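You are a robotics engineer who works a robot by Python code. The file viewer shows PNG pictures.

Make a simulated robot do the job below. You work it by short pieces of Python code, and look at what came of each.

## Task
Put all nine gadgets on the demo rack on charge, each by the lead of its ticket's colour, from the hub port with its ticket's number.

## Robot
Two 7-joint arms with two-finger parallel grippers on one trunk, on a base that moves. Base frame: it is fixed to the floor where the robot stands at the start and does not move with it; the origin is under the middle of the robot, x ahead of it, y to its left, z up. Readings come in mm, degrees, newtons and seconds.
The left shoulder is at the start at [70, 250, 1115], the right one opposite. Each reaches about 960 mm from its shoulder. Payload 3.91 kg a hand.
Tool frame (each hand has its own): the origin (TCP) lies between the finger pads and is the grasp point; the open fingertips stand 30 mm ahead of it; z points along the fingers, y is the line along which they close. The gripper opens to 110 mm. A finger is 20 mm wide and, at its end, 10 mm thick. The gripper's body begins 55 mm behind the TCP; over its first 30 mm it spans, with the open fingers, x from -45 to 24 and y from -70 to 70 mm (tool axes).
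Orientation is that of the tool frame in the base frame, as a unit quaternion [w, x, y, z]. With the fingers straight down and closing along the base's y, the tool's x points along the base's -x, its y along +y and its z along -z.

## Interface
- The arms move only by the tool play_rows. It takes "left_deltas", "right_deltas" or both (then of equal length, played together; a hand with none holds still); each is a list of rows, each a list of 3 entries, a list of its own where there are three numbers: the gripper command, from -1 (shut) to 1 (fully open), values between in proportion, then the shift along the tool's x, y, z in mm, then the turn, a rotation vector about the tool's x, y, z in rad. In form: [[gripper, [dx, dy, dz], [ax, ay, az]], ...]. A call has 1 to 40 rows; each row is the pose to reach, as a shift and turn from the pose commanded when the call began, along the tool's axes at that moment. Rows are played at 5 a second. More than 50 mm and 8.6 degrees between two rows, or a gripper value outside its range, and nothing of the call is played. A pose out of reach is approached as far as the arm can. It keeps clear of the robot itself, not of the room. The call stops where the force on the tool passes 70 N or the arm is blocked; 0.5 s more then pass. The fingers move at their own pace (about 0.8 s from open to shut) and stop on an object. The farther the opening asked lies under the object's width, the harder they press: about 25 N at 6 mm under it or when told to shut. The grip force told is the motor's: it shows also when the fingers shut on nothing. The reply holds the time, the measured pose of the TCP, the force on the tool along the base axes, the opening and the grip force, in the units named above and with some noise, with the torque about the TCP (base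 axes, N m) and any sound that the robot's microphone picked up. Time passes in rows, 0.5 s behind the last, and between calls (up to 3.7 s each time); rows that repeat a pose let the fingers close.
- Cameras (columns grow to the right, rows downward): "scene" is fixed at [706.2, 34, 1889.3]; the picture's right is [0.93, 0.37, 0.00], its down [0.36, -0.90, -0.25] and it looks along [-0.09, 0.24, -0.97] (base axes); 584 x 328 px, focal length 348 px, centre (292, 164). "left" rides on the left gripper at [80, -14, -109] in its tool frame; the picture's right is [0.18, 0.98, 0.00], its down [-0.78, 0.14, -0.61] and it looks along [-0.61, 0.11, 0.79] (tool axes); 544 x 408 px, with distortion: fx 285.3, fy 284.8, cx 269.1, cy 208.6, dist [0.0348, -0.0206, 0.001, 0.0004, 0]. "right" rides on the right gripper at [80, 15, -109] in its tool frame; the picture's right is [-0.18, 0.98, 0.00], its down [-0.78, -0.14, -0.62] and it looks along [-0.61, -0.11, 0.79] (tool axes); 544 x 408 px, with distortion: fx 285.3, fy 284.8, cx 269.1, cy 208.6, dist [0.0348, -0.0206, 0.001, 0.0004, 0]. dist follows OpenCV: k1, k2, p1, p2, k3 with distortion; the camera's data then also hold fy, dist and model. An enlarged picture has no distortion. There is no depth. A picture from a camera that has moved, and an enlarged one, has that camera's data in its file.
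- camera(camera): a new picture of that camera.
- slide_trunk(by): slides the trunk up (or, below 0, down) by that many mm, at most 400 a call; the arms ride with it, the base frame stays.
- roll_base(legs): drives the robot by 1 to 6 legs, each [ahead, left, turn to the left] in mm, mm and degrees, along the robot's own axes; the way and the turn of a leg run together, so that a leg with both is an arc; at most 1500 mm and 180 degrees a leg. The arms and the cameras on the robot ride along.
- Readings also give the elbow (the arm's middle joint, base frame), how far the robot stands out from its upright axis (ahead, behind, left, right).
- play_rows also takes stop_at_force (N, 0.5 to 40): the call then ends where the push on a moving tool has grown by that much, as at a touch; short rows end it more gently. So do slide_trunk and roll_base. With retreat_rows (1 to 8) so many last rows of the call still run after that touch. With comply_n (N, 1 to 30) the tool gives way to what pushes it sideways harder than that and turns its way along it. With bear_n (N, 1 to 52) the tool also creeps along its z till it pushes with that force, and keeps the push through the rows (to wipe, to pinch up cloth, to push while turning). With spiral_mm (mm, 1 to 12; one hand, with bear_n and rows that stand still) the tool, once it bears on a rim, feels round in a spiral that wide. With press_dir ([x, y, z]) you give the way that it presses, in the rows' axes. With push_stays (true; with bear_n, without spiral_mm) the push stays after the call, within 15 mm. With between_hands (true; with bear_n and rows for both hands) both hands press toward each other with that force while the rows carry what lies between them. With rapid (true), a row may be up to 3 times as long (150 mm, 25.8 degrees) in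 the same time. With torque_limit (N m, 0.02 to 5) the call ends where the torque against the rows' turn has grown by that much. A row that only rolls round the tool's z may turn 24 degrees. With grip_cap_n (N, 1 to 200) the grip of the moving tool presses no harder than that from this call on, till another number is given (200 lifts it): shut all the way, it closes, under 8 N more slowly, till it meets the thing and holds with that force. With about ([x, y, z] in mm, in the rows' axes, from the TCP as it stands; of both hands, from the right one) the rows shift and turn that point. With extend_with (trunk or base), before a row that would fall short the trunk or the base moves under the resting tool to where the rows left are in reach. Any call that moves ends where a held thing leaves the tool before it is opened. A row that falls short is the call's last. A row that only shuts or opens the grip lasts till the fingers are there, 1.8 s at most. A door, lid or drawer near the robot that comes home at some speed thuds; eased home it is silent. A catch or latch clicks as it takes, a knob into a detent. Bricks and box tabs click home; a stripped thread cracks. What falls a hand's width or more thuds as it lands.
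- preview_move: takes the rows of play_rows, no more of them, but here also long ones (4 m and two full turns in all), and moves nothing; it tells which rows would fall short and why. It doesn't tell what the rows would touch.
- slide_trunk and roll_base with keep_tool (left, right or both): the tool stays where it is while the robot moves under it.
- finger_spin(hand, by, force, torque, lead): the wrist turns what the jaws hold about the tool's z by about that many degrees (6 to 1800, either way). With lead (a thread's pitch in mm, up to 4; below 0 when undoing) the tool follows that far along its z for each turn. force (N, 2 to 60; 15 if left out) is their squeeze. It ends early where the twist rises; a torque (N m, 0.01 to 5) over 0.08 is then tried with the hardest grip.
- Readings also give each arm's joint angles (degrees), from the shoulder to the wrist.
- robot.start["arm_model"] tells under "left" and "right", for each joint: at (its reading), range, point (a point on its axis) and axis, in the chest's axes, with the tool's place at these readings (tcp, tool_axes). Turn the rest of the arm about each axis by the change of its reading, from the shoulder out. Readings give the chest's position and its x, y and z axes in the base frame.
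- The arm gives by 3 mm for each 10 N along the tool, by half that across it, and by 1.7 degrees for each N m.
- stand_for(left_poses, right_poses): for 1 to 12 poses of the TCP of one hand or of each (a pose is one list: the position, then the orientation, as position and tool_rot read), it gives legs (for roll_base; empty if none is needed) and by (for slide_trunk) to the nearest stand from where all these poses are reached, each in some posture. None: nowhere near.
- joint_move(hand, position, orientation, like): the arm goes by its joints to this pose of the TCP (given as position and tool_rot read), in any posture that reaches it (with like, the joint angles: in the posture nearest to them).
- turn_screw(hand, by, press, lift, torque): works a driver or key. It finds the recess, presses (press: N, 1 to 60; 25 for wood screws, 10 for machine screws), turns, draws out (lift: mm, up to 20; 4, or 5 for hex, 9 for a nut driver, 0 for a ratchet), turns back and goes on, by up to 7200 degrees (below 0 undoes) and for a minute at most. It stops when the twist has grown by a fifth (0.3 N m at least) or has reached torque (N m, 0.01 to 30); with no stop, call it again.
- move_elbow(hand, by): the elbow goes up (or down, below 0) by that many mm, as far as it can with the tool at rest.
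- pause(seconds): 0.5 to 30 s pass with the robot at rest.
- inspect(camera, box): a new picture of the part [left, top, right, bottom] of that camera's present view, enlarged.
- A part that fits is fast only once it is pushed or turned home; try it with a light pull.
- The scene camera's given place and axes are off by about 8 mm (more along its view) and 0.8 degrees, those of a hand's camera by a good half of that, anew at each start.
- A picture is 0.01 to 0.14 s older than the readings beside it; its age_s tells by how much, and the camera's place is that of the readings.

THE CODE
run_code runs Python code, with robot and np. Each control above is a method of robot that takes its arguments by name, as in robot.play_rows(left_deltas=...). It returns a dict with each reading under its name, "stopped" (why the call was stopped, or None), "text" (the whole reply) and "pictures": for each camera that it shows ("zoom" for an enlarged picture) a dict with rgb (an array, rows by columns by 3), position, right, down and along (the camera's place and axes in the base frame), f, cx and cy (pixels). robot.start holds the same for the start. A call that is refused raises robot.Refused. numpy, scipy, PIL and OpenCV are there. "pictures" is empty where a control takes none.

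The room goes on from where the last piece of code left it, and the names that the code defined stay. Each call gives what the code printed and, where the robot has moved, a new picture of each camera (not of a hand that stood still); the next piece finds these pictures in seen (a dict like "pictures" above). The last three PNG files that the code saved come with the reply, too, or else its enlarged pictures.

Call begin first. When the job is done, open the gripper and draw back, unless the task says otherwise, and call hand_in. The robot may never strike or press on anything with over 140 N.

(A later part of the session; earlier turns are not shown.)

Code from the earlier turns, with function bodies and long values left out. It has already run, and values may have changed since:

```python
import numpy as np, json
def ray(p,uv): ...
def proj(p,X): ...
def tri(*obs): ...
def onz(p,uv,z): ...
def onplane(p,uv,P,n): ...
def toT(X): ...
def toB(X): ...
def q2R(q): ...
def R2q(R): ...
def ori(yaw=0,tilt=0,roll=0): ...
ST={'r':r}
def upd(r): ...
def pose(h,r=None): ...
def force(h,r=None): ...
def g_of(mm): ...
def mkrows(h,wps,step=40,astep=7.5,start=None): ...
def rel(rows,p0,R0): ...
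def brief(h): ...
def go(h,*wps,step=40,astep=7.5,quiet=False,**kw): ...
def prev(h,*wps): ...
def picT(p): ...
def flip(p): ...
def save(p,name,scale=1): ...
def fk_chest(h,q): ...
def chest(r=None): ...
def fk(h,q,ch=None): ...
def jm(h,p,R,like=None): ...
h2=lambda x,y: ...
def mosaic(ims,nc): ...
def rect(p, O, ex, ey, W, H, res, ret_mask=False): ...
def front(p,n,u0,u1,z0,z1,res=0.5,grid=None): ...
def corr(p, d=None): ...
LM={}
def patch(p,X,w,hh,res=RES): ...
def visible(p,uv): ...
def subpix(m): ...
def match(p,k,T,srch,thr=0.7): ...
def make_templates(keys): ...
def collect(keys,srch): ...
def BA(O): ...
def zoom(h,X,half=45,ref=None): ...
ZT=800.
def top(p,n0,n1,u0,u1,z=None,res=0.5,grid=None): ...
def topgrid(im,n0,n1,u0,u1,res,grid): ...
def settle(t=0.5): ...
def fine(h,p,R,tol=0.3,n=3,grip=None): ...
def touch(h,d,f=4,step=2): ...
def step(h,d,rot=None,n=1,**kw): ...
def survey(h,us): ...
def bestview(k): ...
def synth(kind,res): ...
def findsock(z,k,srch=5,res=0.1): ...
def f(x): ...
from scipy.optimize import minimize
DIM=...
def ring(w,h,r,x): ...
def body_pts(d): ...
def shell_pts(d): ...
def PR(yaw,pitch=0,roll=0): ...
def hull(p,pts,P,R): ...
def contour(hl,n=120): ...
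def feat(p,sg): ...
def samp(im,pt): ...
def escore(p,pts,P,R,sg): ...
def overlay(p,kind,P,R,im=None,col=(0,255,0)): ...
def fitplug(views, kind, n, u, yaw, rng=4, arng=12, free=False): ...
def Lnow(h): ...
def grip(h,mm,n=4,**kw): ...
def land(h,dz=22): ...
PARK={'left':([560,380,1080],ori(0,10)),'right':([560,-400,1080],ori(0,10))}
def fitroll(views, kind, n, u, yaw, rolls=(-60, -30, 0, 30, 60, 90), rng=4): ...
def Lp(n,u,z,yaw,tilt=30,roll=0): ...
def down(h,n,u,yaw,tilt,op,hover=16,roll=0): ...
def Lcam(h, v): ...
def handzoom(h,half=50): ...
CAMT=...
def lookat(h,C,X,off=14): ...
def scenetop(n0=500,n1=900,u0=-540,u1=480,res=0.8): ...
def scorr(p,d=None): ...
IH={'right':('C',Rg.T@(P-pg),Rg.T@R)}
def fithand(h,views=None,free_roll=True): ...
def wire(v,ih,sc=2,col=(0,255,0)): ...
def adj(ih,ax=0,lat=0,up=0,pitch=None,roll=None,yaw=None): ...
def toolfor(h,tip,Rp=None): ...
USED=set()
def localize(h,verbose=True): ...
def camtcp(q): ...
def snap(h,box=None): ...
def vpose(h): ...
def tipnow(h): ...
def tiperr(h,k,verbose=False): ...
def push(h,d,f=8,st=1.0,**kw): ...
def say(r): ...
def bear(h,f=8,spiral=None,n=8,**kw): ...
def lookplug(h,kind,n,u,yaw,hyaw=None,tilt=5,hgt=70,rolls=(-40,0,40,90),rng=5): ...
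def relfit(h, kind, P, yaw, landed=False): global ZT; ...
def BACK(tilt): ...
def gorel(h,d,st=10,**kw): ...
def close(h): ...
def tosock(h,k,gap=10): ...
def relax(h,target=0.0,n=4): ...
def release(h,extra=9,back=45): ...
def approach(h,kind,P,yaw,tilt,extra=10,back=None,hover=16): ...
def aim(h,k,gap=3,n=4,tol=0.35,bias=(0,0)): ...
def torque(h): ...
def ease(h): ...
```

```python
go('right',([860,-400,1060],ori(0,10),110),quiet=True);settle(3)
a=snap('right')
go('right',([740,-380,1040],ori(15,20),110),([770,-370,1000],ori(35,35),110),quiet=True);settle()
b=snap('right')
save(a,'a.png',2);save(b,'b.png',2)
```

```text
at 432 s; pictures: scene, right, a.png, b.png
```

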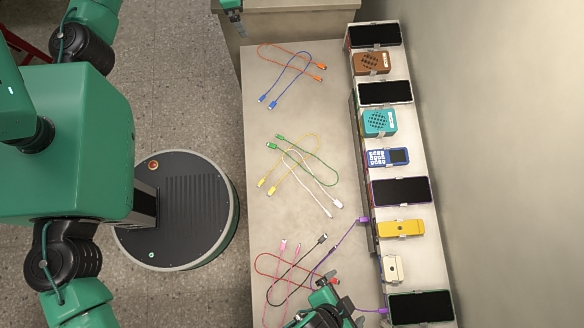

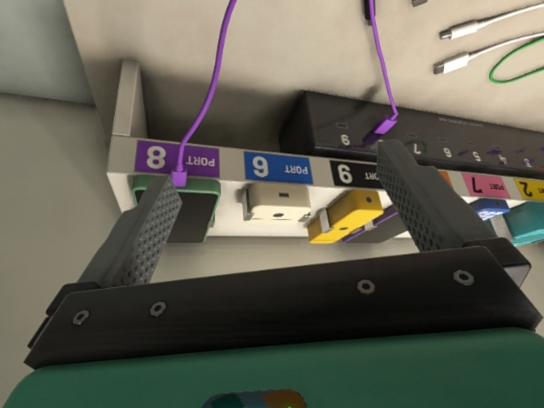

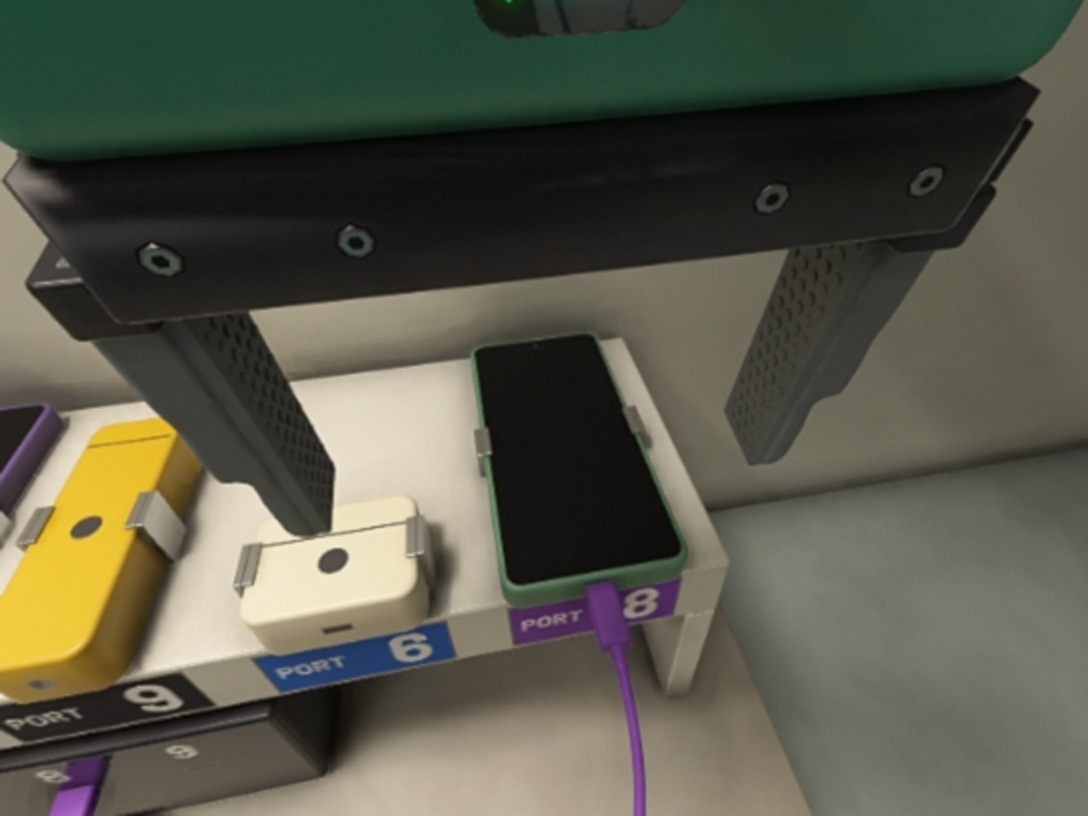

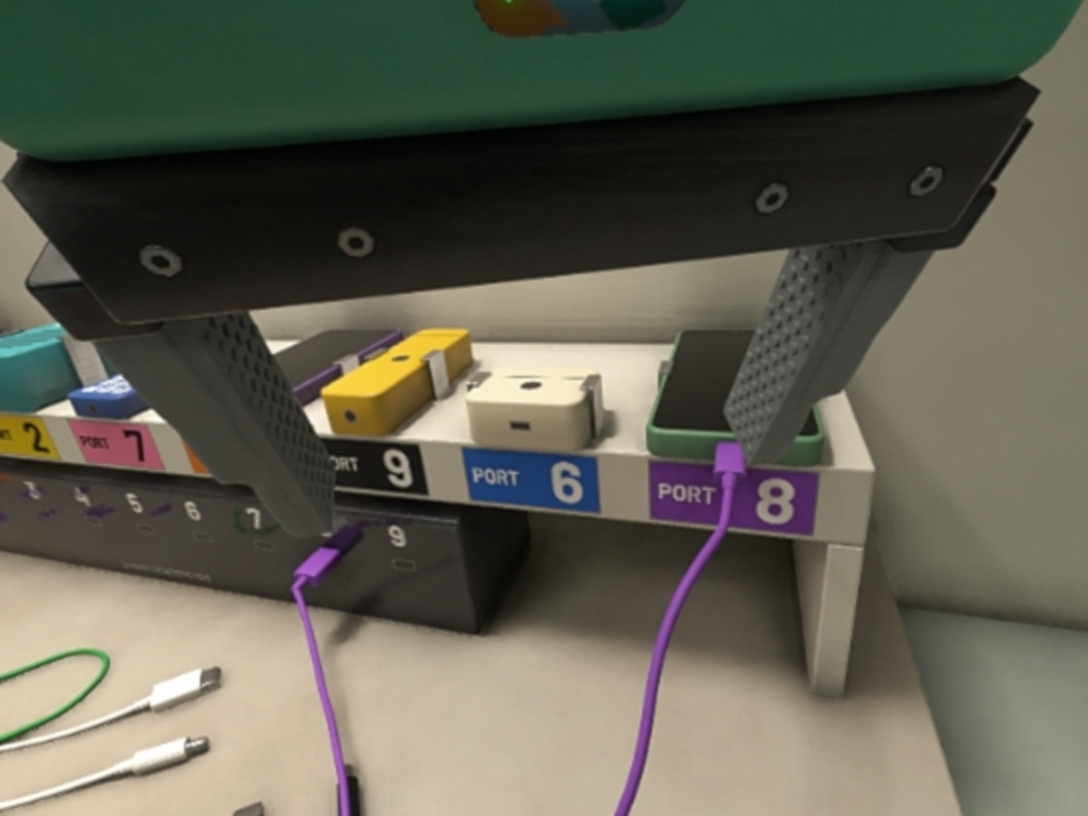

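```python
def lookplug(h,kind,n,u,yaw,hyaw=None,tilt=5,hgt=70,rolls=None,rng=5):
    hyaw=yaw if hyaw is None else hyaw
    p,Rt=Lp(n-15*np.cos(np.radians(hyaw)),u-15*np.sin(np.radians(hyaw)),ZT+hgt,hyaw,tilt)
    r=go(h,(p,Rt,70),(p,Rt),quiet=True);say(r)
    z=zoom(h,[n,u,ZT+4])
    if rolls: P,R,x,ims=fitroll([z],kind,n,u,yaw,rolls=rolls,rng=rng);return P,R,x,ims[0]
    P,R,x=fitplug([z],kind,n,u,yaw,rng=rng,arng=18);print('fit',x[:3]);return P,R,x,overlay(z,kind,P,R)
go('right',([720,-150,1020],ori(-20,10)),quiet=True)
P,R,x,im=lookplug('right','A',800,-130,-52,hyaw=-40)
save(im,'a.png')
```

```text
fit [ 800.15 -125.86  -47.32]
at 436 s; pictures: scene, right, a.png
```

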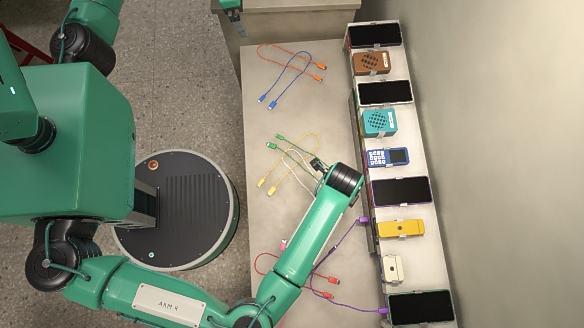

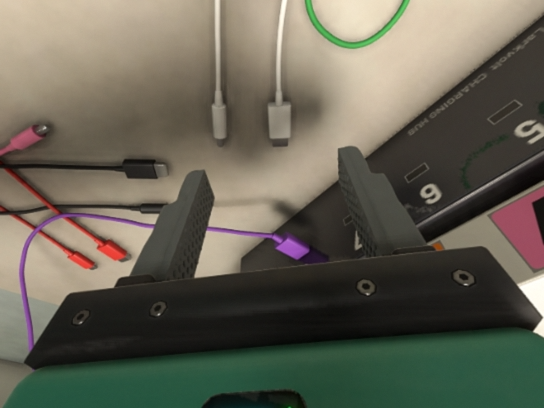

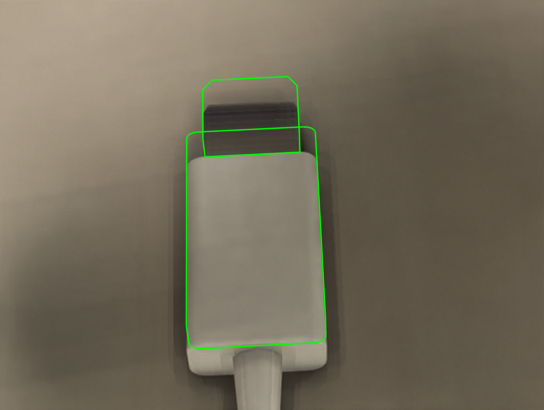

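```python
def escore2(p,kind,P,R,sg):
    d=DIM[kind];key=(kind,d['L'],d['w'],d['Ls'])
    if key not in PC: PC[key]=(body_pts(d),shell_pts(d))
    bp,sp=PC[key];hb=hull(p,bp,P,R);pt,nr=contour(hb,100);ps,ns=contour(hull(p,sp,P,R),50)
    e=np.roll(hb,-1,0)-hb;cr=e[None,:,0]*(ps[:,None,1]-hb[None,:,1])-e[None,:,1]*(ps[:,None,0]-hb[None,:,0])
    out=~((cr>=0).all(1)|(cr<=0).all(1));gx,gy=feat(p,sg)
    g=np.sqrt(np.linalg.norm(samp(gx,pt)*nr[:,:1]+samp(gy,pt)*nr[:,1:],axis=1)).mean()
    if out.sum()>3:
        ps,ns=ps[out],ns[out];g+=0.4*np.sqrt(np.linalg.norm(samp(gx,ps)*ns[:,:1]+samp(gy,ps)*ns[:,1:],axis=1)).mean()
    return g
PC={}
def fitplug(views,kind,n,u,yaw,rng=4,arng=12):
    d=DIM[kind]
    def mk(x):
        R=PR(x[2]);return np.array([x[0],x[1],ZT+d['h']/2])+R[:,0]*d['L']/2,R
    def sc(x,sg): return -sum(escore2(p,kind,*mk(x),sg) for p in views)
    def nm(x,sg): return minimize(sc,x,args=(sg,),method='Nelder-Mead',options=dict(initial_simplex=x+np.vstack([np.zeros(3),np.diag([.5,.5,2])]),xatol=.03,fatol=1e-5))
    st=max(.8,rng/6)
    G=[(n+a,u+b,yaw+c) for a in np.arange(-rng,rng+.1,st) for b in np.arange(-rng,rng+.1,st) for c in np.arange(-arng,arng+.1,6)]
    G.sort(key=lambda x:sc(x,4));c=[nm(nm(np.array(g),3).x,1.5) for g in G[:4]]
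    x=min(c,key=lambda o:o.fun).x;f=np.r_[PR(x[2])[:2,0],0]
    c+=[nm(x+f*a,1.5) for a in(-5,-3.5,-2,2,3.5,5)]
    x=min(c,key=lambda o:o.fun).x;P,R=mk(x);return P,R,x
BODY=np.array([[x,y,z] for x in(-45,24) for y in(-70,0,70) for z in(-55,-85)]+[[x,y,-190] for x in(-50,50) for y in(-50,50)],float)
def clear(h,p,Rt):
    cam=CAMT[h][0]+np.array([[a,b,c] for a in(-22,22) for b in(-25,25) for c in(-22,22)])
    X=np.vstack([BODY,cam])@Rt.T+p;msg=[]
    if ((X[:,0]>867)&(X[:,2]<1000)).any(): msg.append('rack')
    if ((X[:,2]<ZT+12)&(X[:,0]>510)).any(): msg.append('table')
    if ((X[:,1]>462)&(X[:,0]>465)&(X[:,2]<965)).any(): msg.append('counter')
    if (X[:,0]>1030).any(): msg.append('wall')
    for k in USED:
        if k[0]=='s':
            pts=LM[k]-np.array([[a,0,0] for a in(5,20,35)]);T=(pts-p)@Rt
            if ((T[:,0]>-52)&(T[:,0]<31)&(np.abs(T[:,1])<78)&(T[:,2]<-49)&(T[:,2]>-200)).any(): msg.append(k)
    return msg
_mkrows=mkrows
def mkrows(h,wps,step=40,astep=7.5,start=None):
    rows=_mkrows(h,wps,step,astep,start)
    if step<100:
        for g,p,Rt in rows:
            m=clear(h,p,Rt)
            if m and not clear(h,*pose(h)): raise RuntimeError('too close: %s at %s'%(m,p))
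    return rows
print(clear('right',*pose('right')))
z=zoom('right',[799,-124,804]);P,R,x=fitplug([z],'A',800,-126,-47);print(x);save(overlay(z,'A',P,R),'a.png')
```

```text
['rack']
[ 797.84 -123.4   -47.22]
at 436 s; pictures: a.png
```

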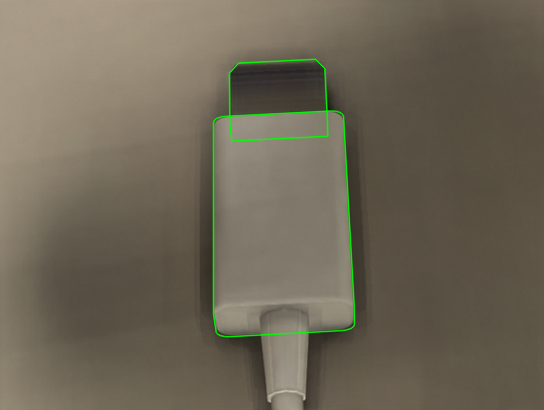

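```python
gorel('right',[-15,0,0])
im=approach('right','A',P,x[2],30)
save(im,'a.png')
```

```text
hover [18.47 -1.24 -0.31]
landed True [ 791.8  -118.24  799.72] L(cam) [ 793.32 -118.01  800.16] e [20.57  0.88 -0.35] want 19.6
at 442 s; pictures: scene, right, a.png
```

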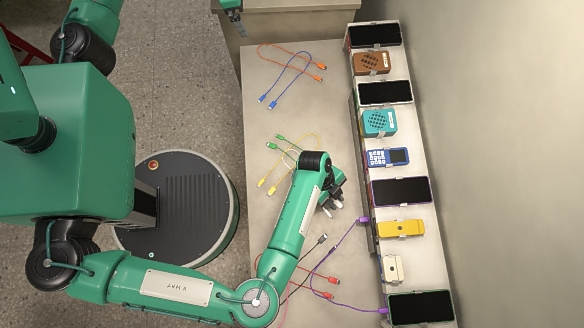

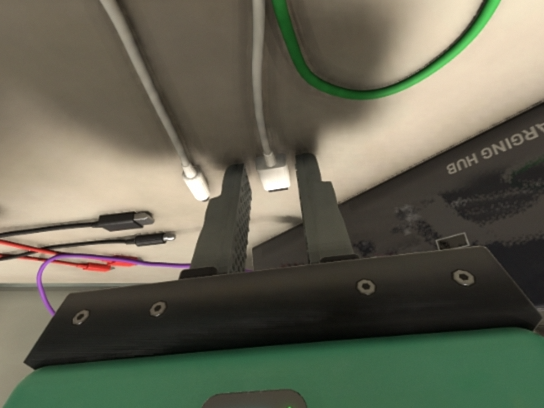

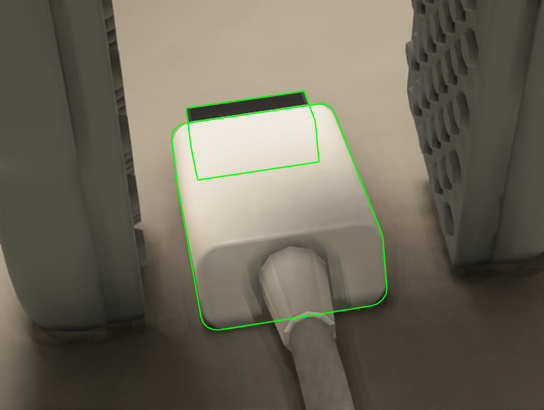

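```python
close('right')
go('left',([590,240,1000],ori(-40,32),110),quiet=True)
gorel('right',[-5,-10,40],st=10)
v=handzoom('right',45);ims=[wire(v,IH['right'],1)]
for w in (Lp(770,-210,880,-45),Lp(750,-290,930,-45),Lp(740,-330,1020,-45)):
    go('right',w,step=14,quiet=True);ims.append(snap('left',[130,200,450,400])['rgb'])
save(mosaic(ims,2),'a.png')
```

```text
closed 15.5 15.0 24.6 [ 1.21 -0.49  2.4 ]
at 456 s; pictures: scene, right, left, a.png
```

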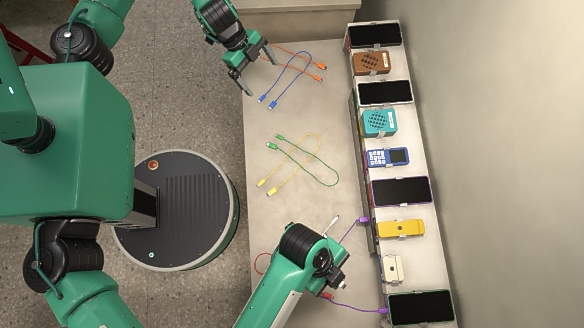

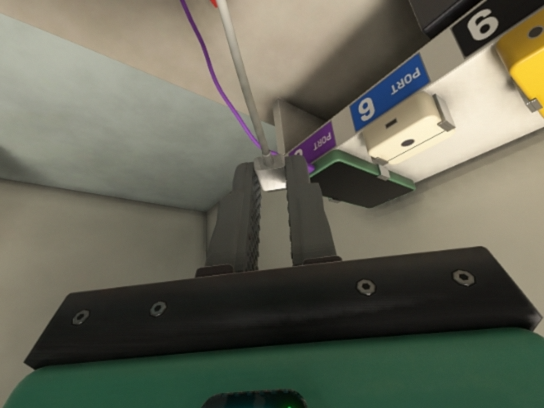

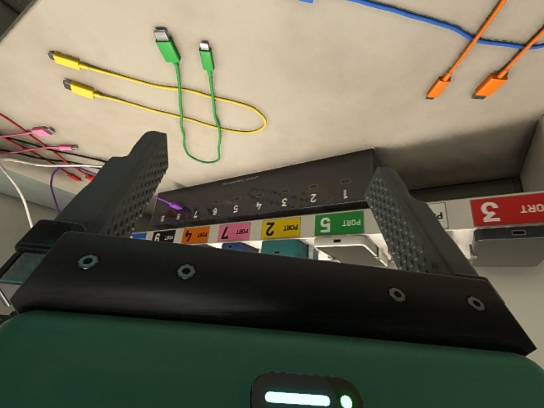

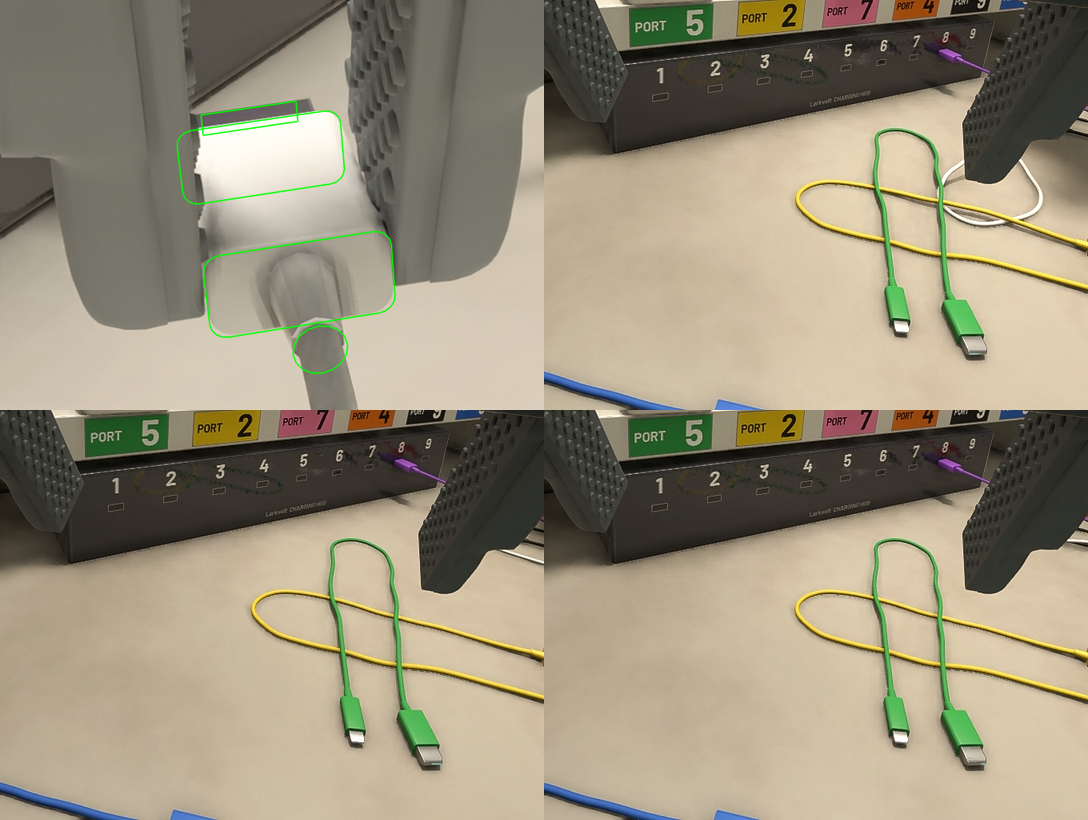

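```python
go('left',PARK['left'],quiet=True)
go('right',Lp(720,-250,1130,-30),Lp(700,-80,1130,-10),Lp(720,80,1020,0),Lp(770,181,900,0),step=20,quiet=True)
tosock('right','hp1')
BIAS={('right','A'):(0.25,0.45),('right','C'):(0.1,0.85),('right','B'):(0.1,0.85),('left','A'):(0,0.3),('left','C'):(0,0.4),('left','B'):(0,0.4)}
def aim(h,k,gap=3,n=4,tol=0.5):
    bias=BIAS[(h,IH[h][0])]
    for i in range(n):
        e=tiperr(h,k);print(' aim err',e)
        d=np.array([-gap,bias[0],bias[1]])-e
        if np.abs(d[1:]).max()<tol and abs(d[0])<1.8: break
        if i<n-1: step(h,d*np.array([1,.7,.7]) if np.abs(d[1:]).max()<1.5 else d*np.array([1,.85,.85]),n=3)
    return e
aim('right','hp1')
save(wire(handzoom('right',45),IH['right'],1),'a.png')
```

```text
aim err [-9.42  1.88  0.35]
 aim err [-3.9  -0.65  0.57]
 aim err [-2.95 -0.49  1.35]
 aim err [-3.69 -0.29  0.94]
at 479 s; pictures: scene, right, left, a.png
```

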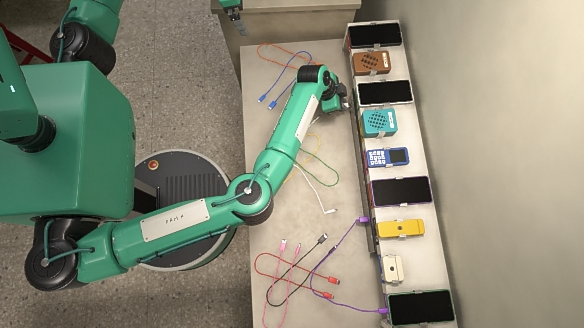

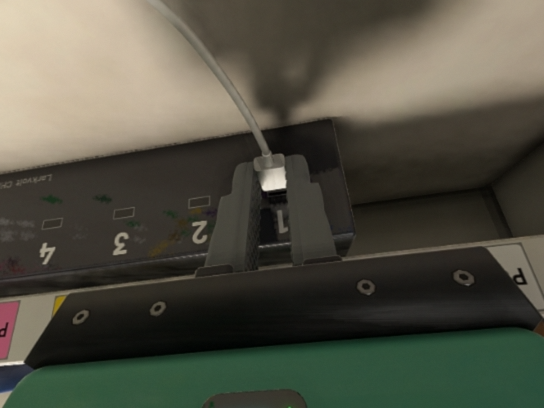

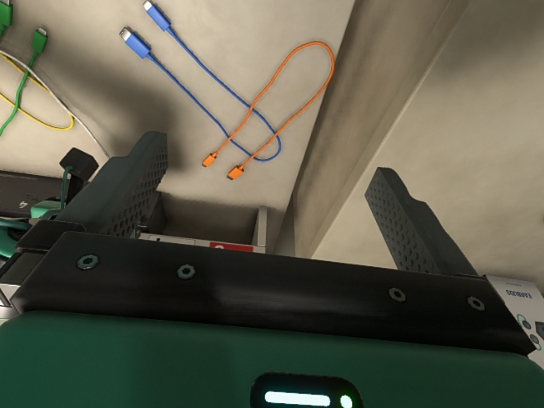

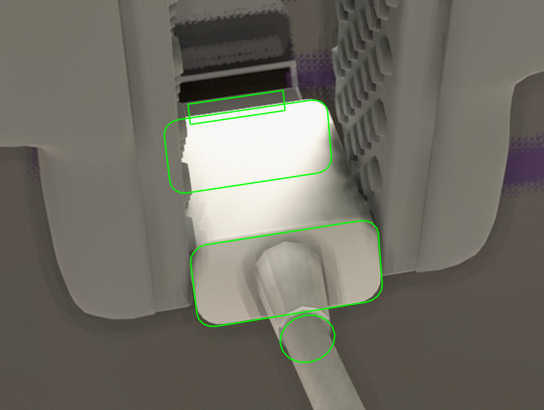

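```python
def insert(h,k,e=None):
    kind=IH[h][0];Ls=DIM[kind]['Ls'];e=tiperr(h,k) if e is None else e
    r=push(h,-e[0]+5,f=6,st=0.8);settle(.5);e=tiperr(h,k);F=force(h);print(' after feed',e,F)
    snapd='snap' in r['text']
    if e[0]<1.2 and not snapd: print('NOT IN');return False
    if np.abs(F[1:]).max()>2: step(h,np.r_[0,np.clip(F[1:]*0.15,-.7,.7)],n=2)
    r=bear(h,12,n=12);snapd|='snap' in r['text'];e=tiperr(h,k);print(' after press',e,'snap',snapd)
    return snapd and e[0]>Ls-0.8
def finish(h,k):
    ok=insert(h,k);v=wire(handzoom(h,45),IH[h],1)
    if ok:
        ease(h);release(h);USED.add(k);print('DONE',k)
        return np.hstack([v,zoom(h,LM[k]-[12,0,0],60)['rgb']])
    return v
save(finish('right','hp1'),'a.png')
```

```text
F [-5.01 -0.41  0.4 ] open 15.0
 after feed [ 2.02 -0.15  0.71] [-5.14 -0.9  -0.2 ]
  F [-11.04  -1.76  -0.6 ] open 15.0
 after press [4.27 0.46 0.61] snap False
at 485 s; pictures: scene, right, a.png
```

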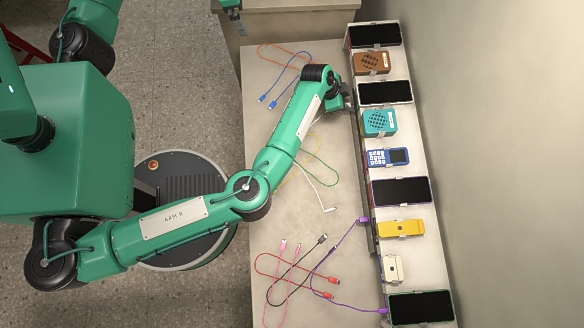

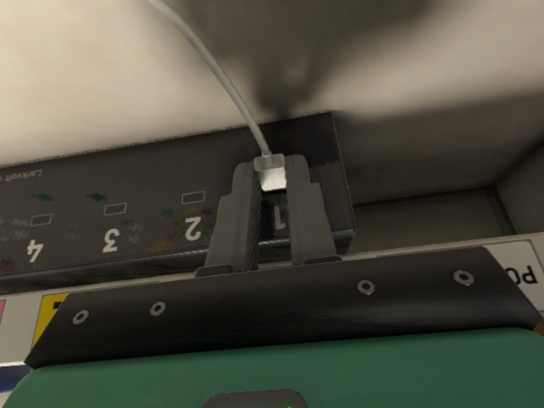

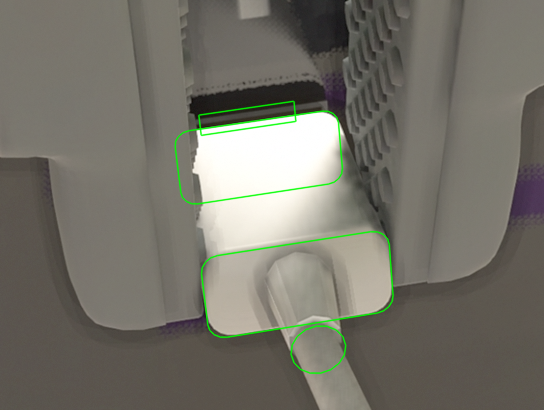

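```python
r=bear('right',17,n=12);print(torque('right'),tiperr('right','hp1'))
save(wire(handzoom('right',45),IH['right'],1),'a.png')
```

```text
['heard: snap']
  F [-17.08  -2.43   1.  ] open 15.0
[-0.05  0.37 -0.05] [8.94 0.43 0.44]
at 488 s; pictures: scene, right, a.png
```

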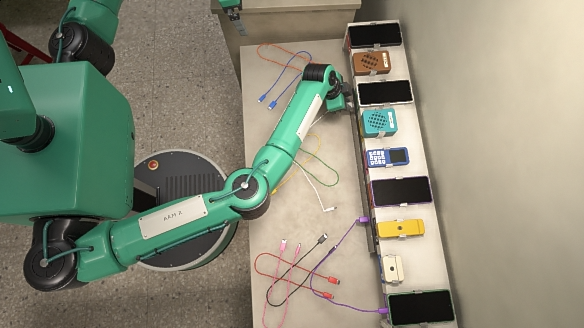

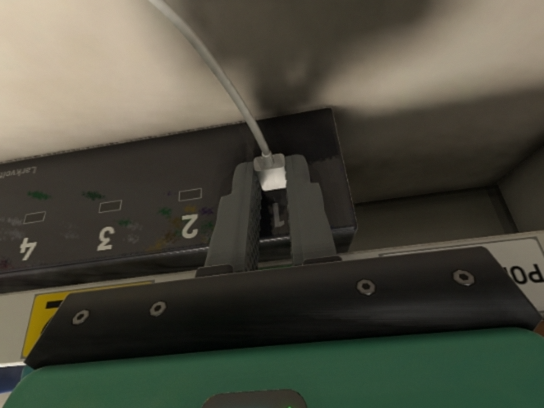

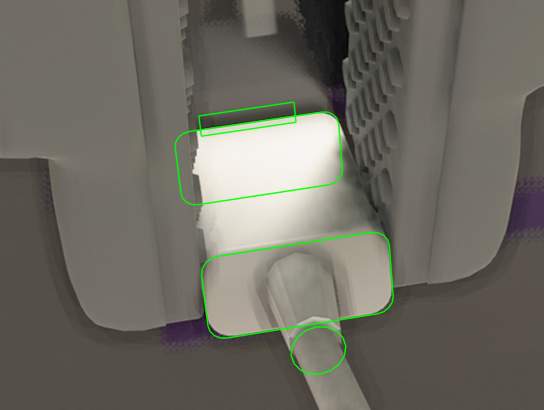

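```python
def insert(h,k,e=None):
    kind=IH[h][0];Ls=DIM[kind]['Ls'];e=tiperr(h,k) if e is None else e
    r=push(h,-e[0]+5,f=6,st=0.8);settle(.5);e=tiperr(h,k);F=force(h);print(' after feed',e,F)
    snapd='snap' in r['text']
    if e[0]<1.2 and not snapd: print('NOT IN');return False
    if np.abs(F[1:]).max()>2: step(h,np.r_[0,np.clip(F[1:]*0.15,-.7,.7)],n=2)
    for f in ((15,18) if kind=='A' else (11,15)):
        r=bear(h,f,n=12);snapd|='snap' in r['text'];e=tiperr(h,k);print(' after press',e,'snap',snapd)
        if snapd or e[0]<2.5: break
    return snapd and e[0]>Ls-0.8
ease('right');release('right');USED.add('hp1')
go('right',([740,150,1000],ori(0,25)),([560,-400,1080],ori(0,10),110),quiet=True)
save(scenetop(),'a.png')
```

```text
eased [-10.06  -0.68   0.7 ]
at 496 s; pictures: scene, right, a.png
```

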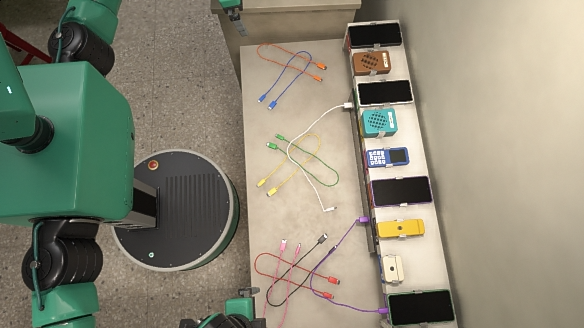

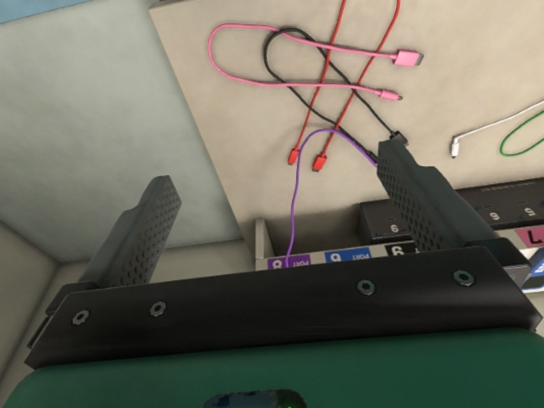

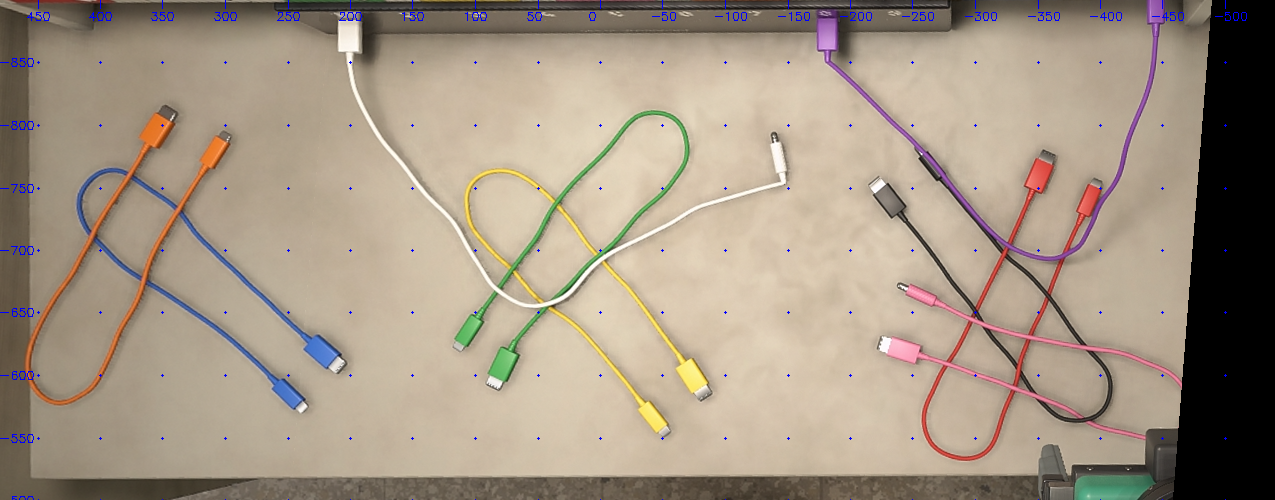

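```python
go('left',([680,50,1020],ori(0,10)),quiet=True)
P,R,x,im=lookplug('left','B',776,-143,12,tilt=10)
save(im,'a.png',2)
```

```text
fit [ 772.46 -138.57   11.56]
at 501 s; pictures: scene, left, a.png
```

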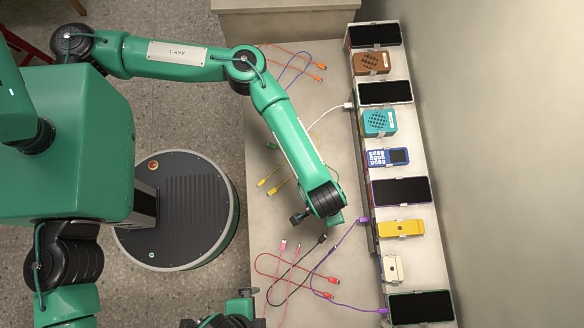

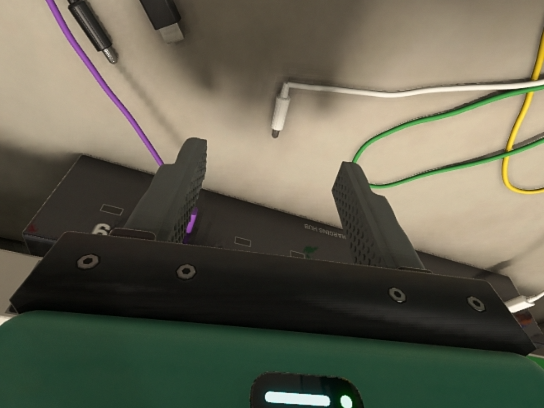

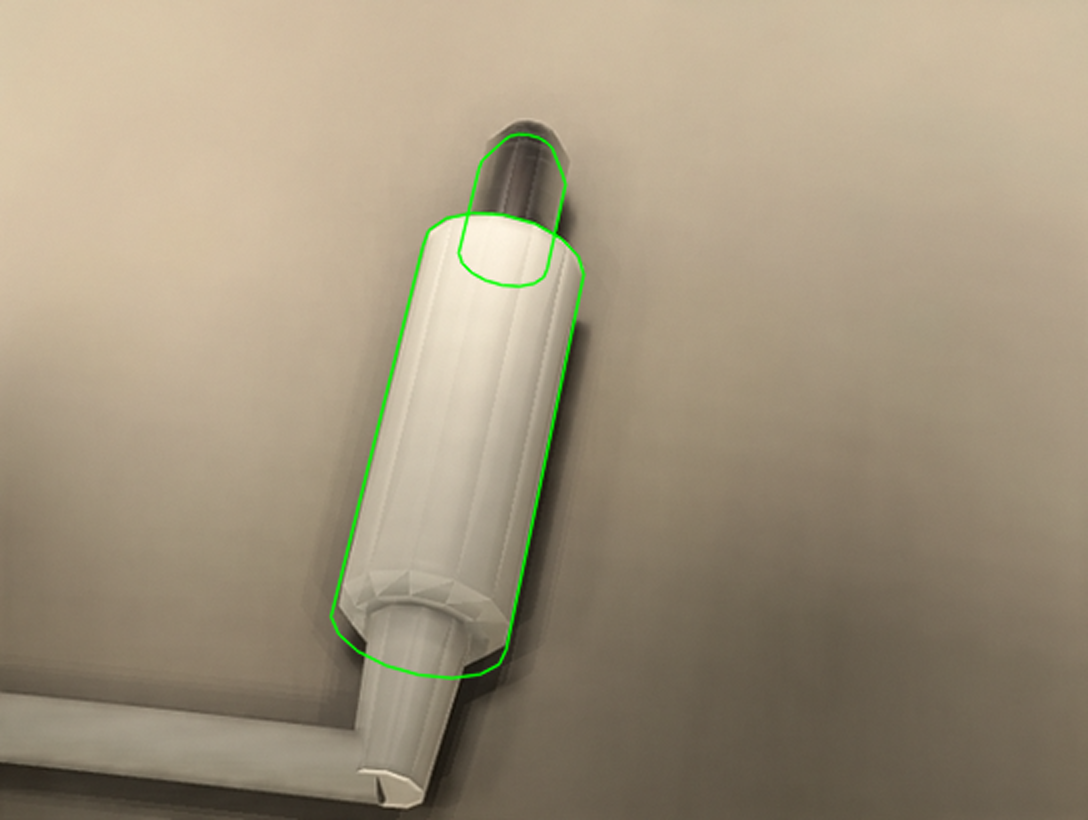

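```python
DIM['B'].update(Ls=9,L=23.4,w=9.8,h=9.8,r=4.9)
im=approach('left','B',P,x[2],15)
close('left');gorel('left',[0,0,35],st=10)
save(np.hstack([im,wire(handzoom('left',45),IH['left'],1)]),'a.png')
```

```text
hover [21.63 -0.78 -0.04]
landed True [ 760.94 -141.33  800.12] L(cam) [ 762.96 -140.95  798.95] e [23.56 -0.99 -0.  ] want 21.6
closed 9.3 8.9 24.8 [ 0.72 -1.47  0.6 ]
at 512 s; pictures: scene, left, a.png
```

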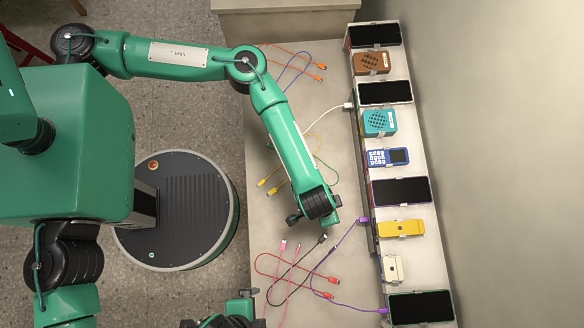

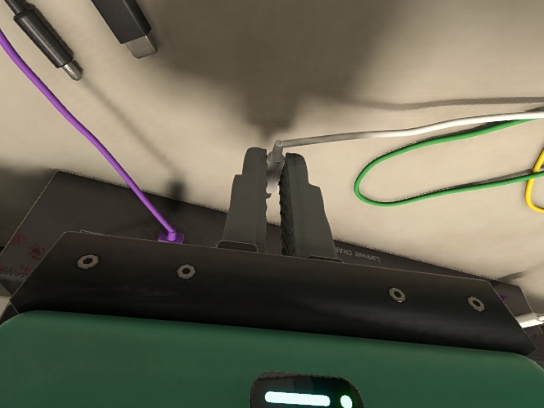

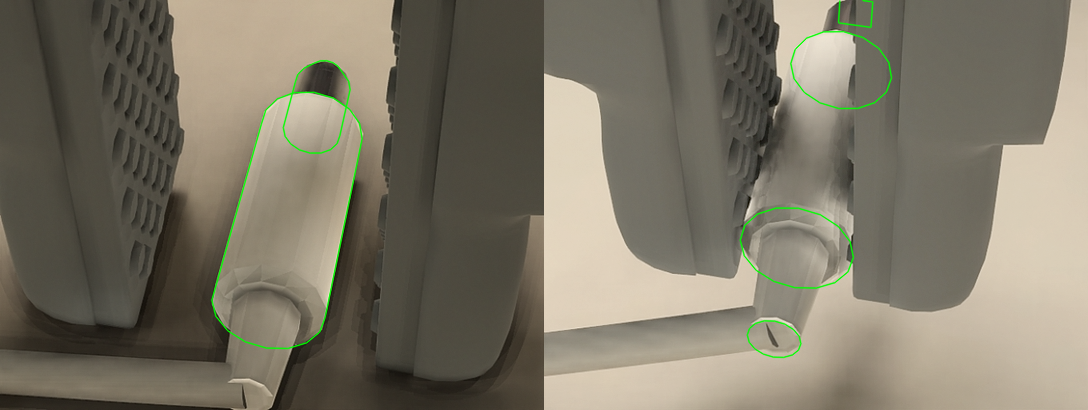

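```python
go('left',Lp(740,-80,930,8,15),Lp(700,80,1020,0,15),Lp(720,220,1000,0,15),Lp(780,267,950,0,15),step=20,quiet=True)
tosock('left','swhite')
print(tiperr('left','swhite',True))
aim('left','swhite')
save(wire(handzoom('left',50),IH['left'],2),'a.png')
```

```text
loc [-0.28  0.43  0.14] ['tdred', 'tpred', 'sred', 'tdgreen', 'tpgreen', 'sgreen'] res 2.4
[-8.79  1.04 -0.46]
 aim err [-8.79  1.03 -0.47]
 aim err [-2.9   0.14  0.09]
at 522 s; pictures: scene, left, a.png
```

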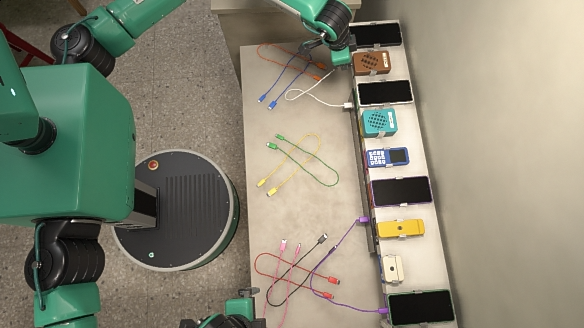

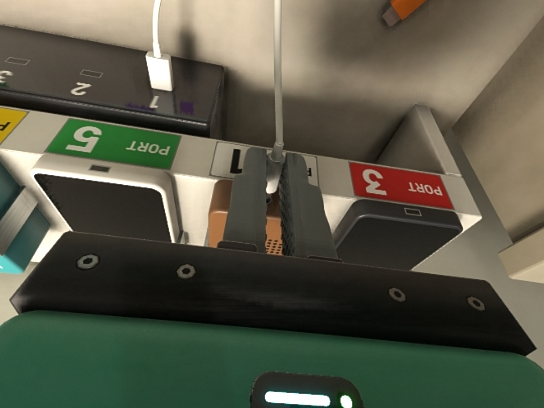

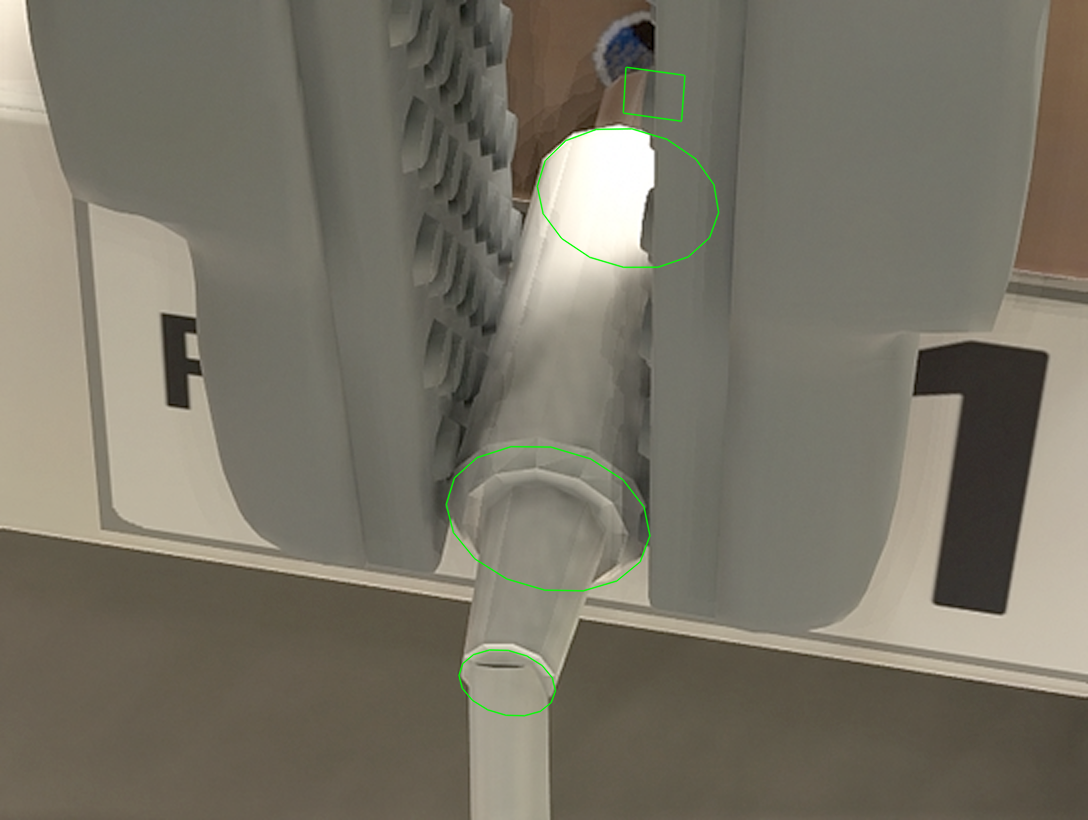

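```python
save(finish('left','swhite'),'a.png')
```

```text
["stopped in row 10 (left hand): the force on the tool changed by as much as was asked; the commanded pose now lies on the row's line, as far along as the tool got"]
  F [-0.36 -1.39 -1.1 ] open 8.9
 after feed [ 3.3   0.13 -0.03] [-0.04 -1.43 -2.7 ]
  F [-7.29 -0.05 -1.1 ] open 8.9
 after press [ 6.53  0.2  -0.04] snap False
   ['heard: snap']
  F [-13.86  -0.46  -0.5 ] open 8.9
 after press [ 9.39  0.17 -0.06] snap True
  eased [-7.74 -1.4  -1.1 ]
DONE swhite
at 535 s; pictures: scene, left, a.png
```

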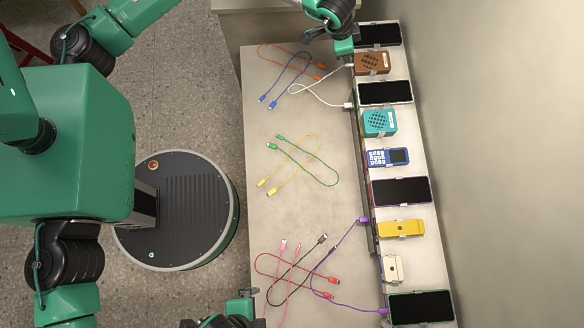

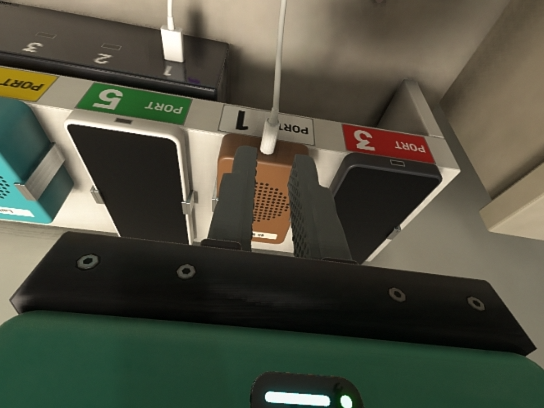

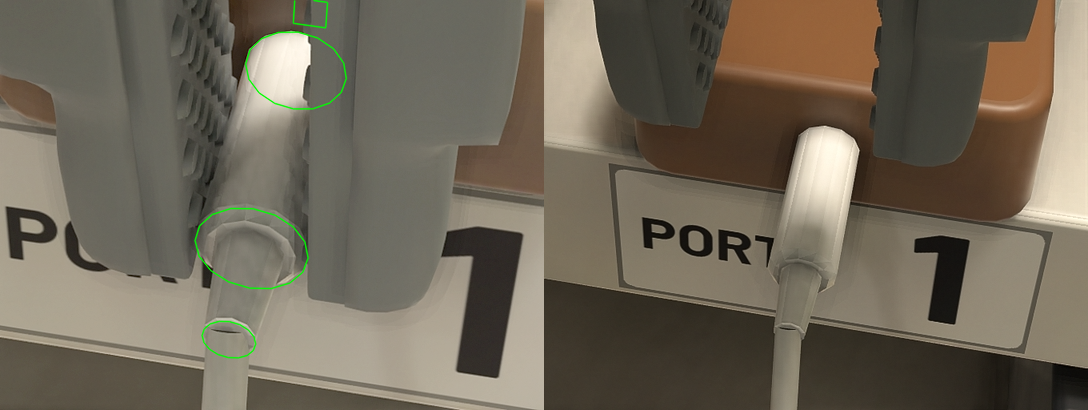

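```python
BIAS[('left','B')]=(0.1,-0.15);BIAS[('left','C')]=(0.1,-0.15);BIAS[('left','A')]=(0.1,-0.1)
go('left',([760,230,1060],ori(0,10)),([680,130,1020],ori(75,5)),([660,100,980],ori(150,5)))
P,R,x,im=lookplug('left','C',635,105,150)
save(im,'a.png')
```

```text
left t 540.0 p [662.66  99.36 979.5 ] z [-0.07  0.04 -1.  ] y [-0.5  -0.87 -0.  ] F [ 0.72 -0.36  0.  ] open 18.6 gf 0.0 elb [ 526.  432. 1174.] stop None
    ["left joints allow a turn about the tool's z of: [210.0, -130.0]"]
fit [636.99 108.41 146.5 ]
at 541 s; pictures: scene, left, a.png
```

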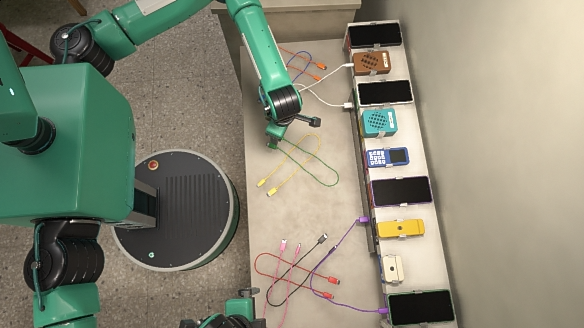

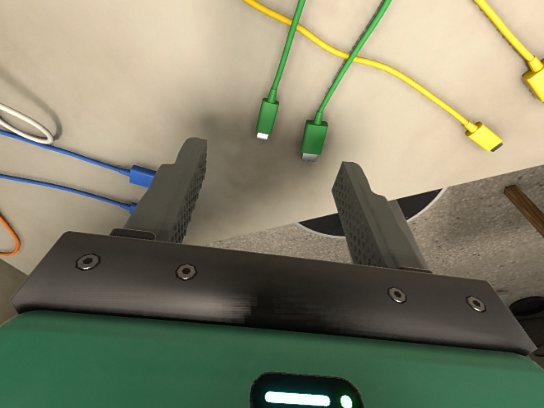

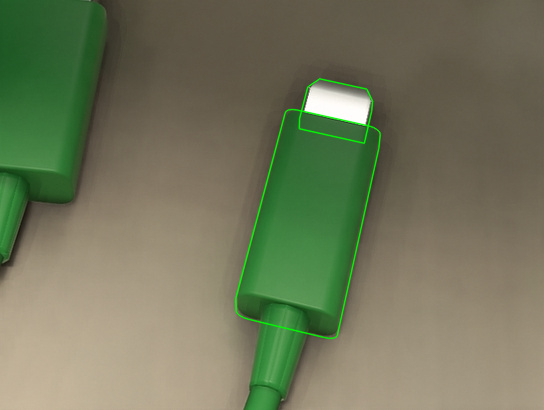

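```python
im=approach('left','C',P,x[2],15)
save(im,'a.png',2)
```

```text
hover [20.68  1.44  0.6 ]
landed True [645.88 100.64 800.43] L(cam) [643.9  102.68 800.51] e [22.29  0.27  0.4 ] want 21.6
at 546 s; pictures: scene, left, a.png
```

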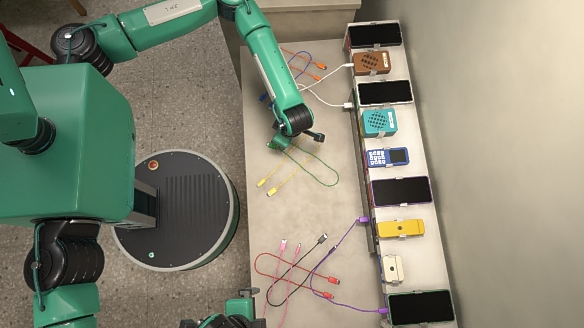

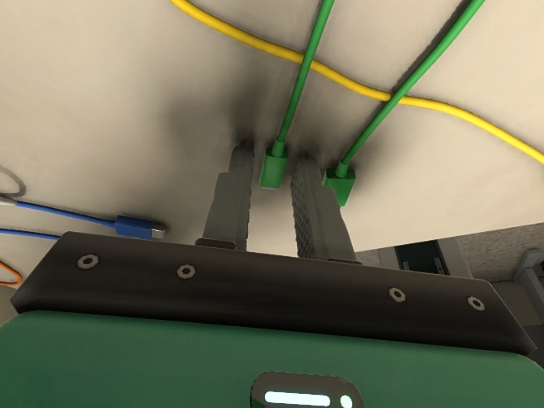

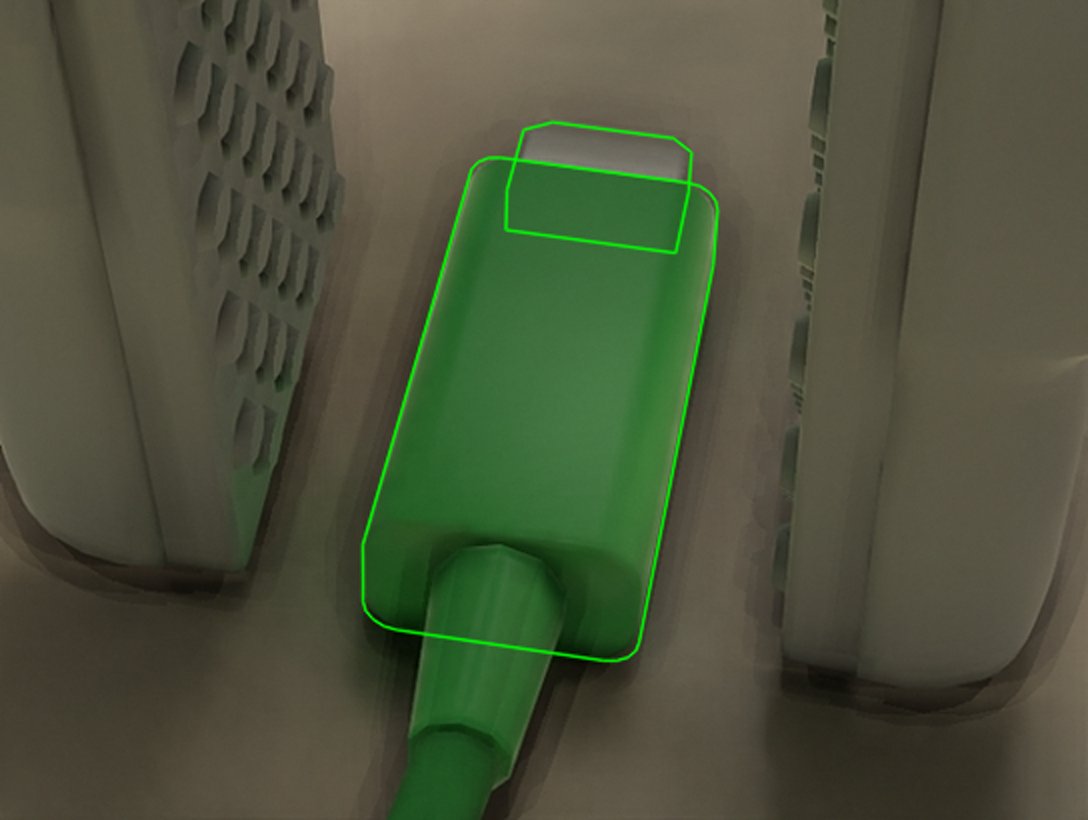

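```python
close('left');gorel('left',[0,0,35],st=10)
im=wire(handzoom('left',45),IH['left'],1)
go('right',([600,-280,1020],ori(40,35),110),quiet=True)
prev('left',Lp(670,90,1000,100,15),Lp(680,90,1180,40,15),Lp(670,90,1340,0,15),Lp(620,330,1340,0,15))
go('left',Lp(670,90,1000,100,15),Lp(680,90,1180,40,15),step=20)
a=snap('right')
go('left',Lp(670,90,1330,0,15),step=15)
b=snap('right')
save(mosaic([im,a['rgb'],b['rgb']],3),'a.png')
```

```text
closed 11.7 10.9 24.7 [ 0.63 -0.09  1.8 ]
every row is in reach
left t 557.5 p [ 678.4    95.31 1208.3 ] z [ 0.2   0.16 -0.97] y [-0.64  0.77  0.  ] F [ 0.63 -0.98  0.2 ] open 11.0 gf 25.3 elb [ 482.  399. 1333.] stop None
    ["left joints allow a turn about the tool's z of: [100.0, -270.0]"]
left t 560.6 p [ 675.28   87.93 1362.1 ] z [ 0.26  0.   -0.97] y [-0.  1.  0.] F [-0.04 -0.09 -0.2 ] open 11.0 gf 25.0 elb [ 440.  373. 1395.] stop None
    ["left joints allow a turn about the tool's z of: [50.0, -320.0]"]
at 561 s; pictures: scene, right, left, a.png
```

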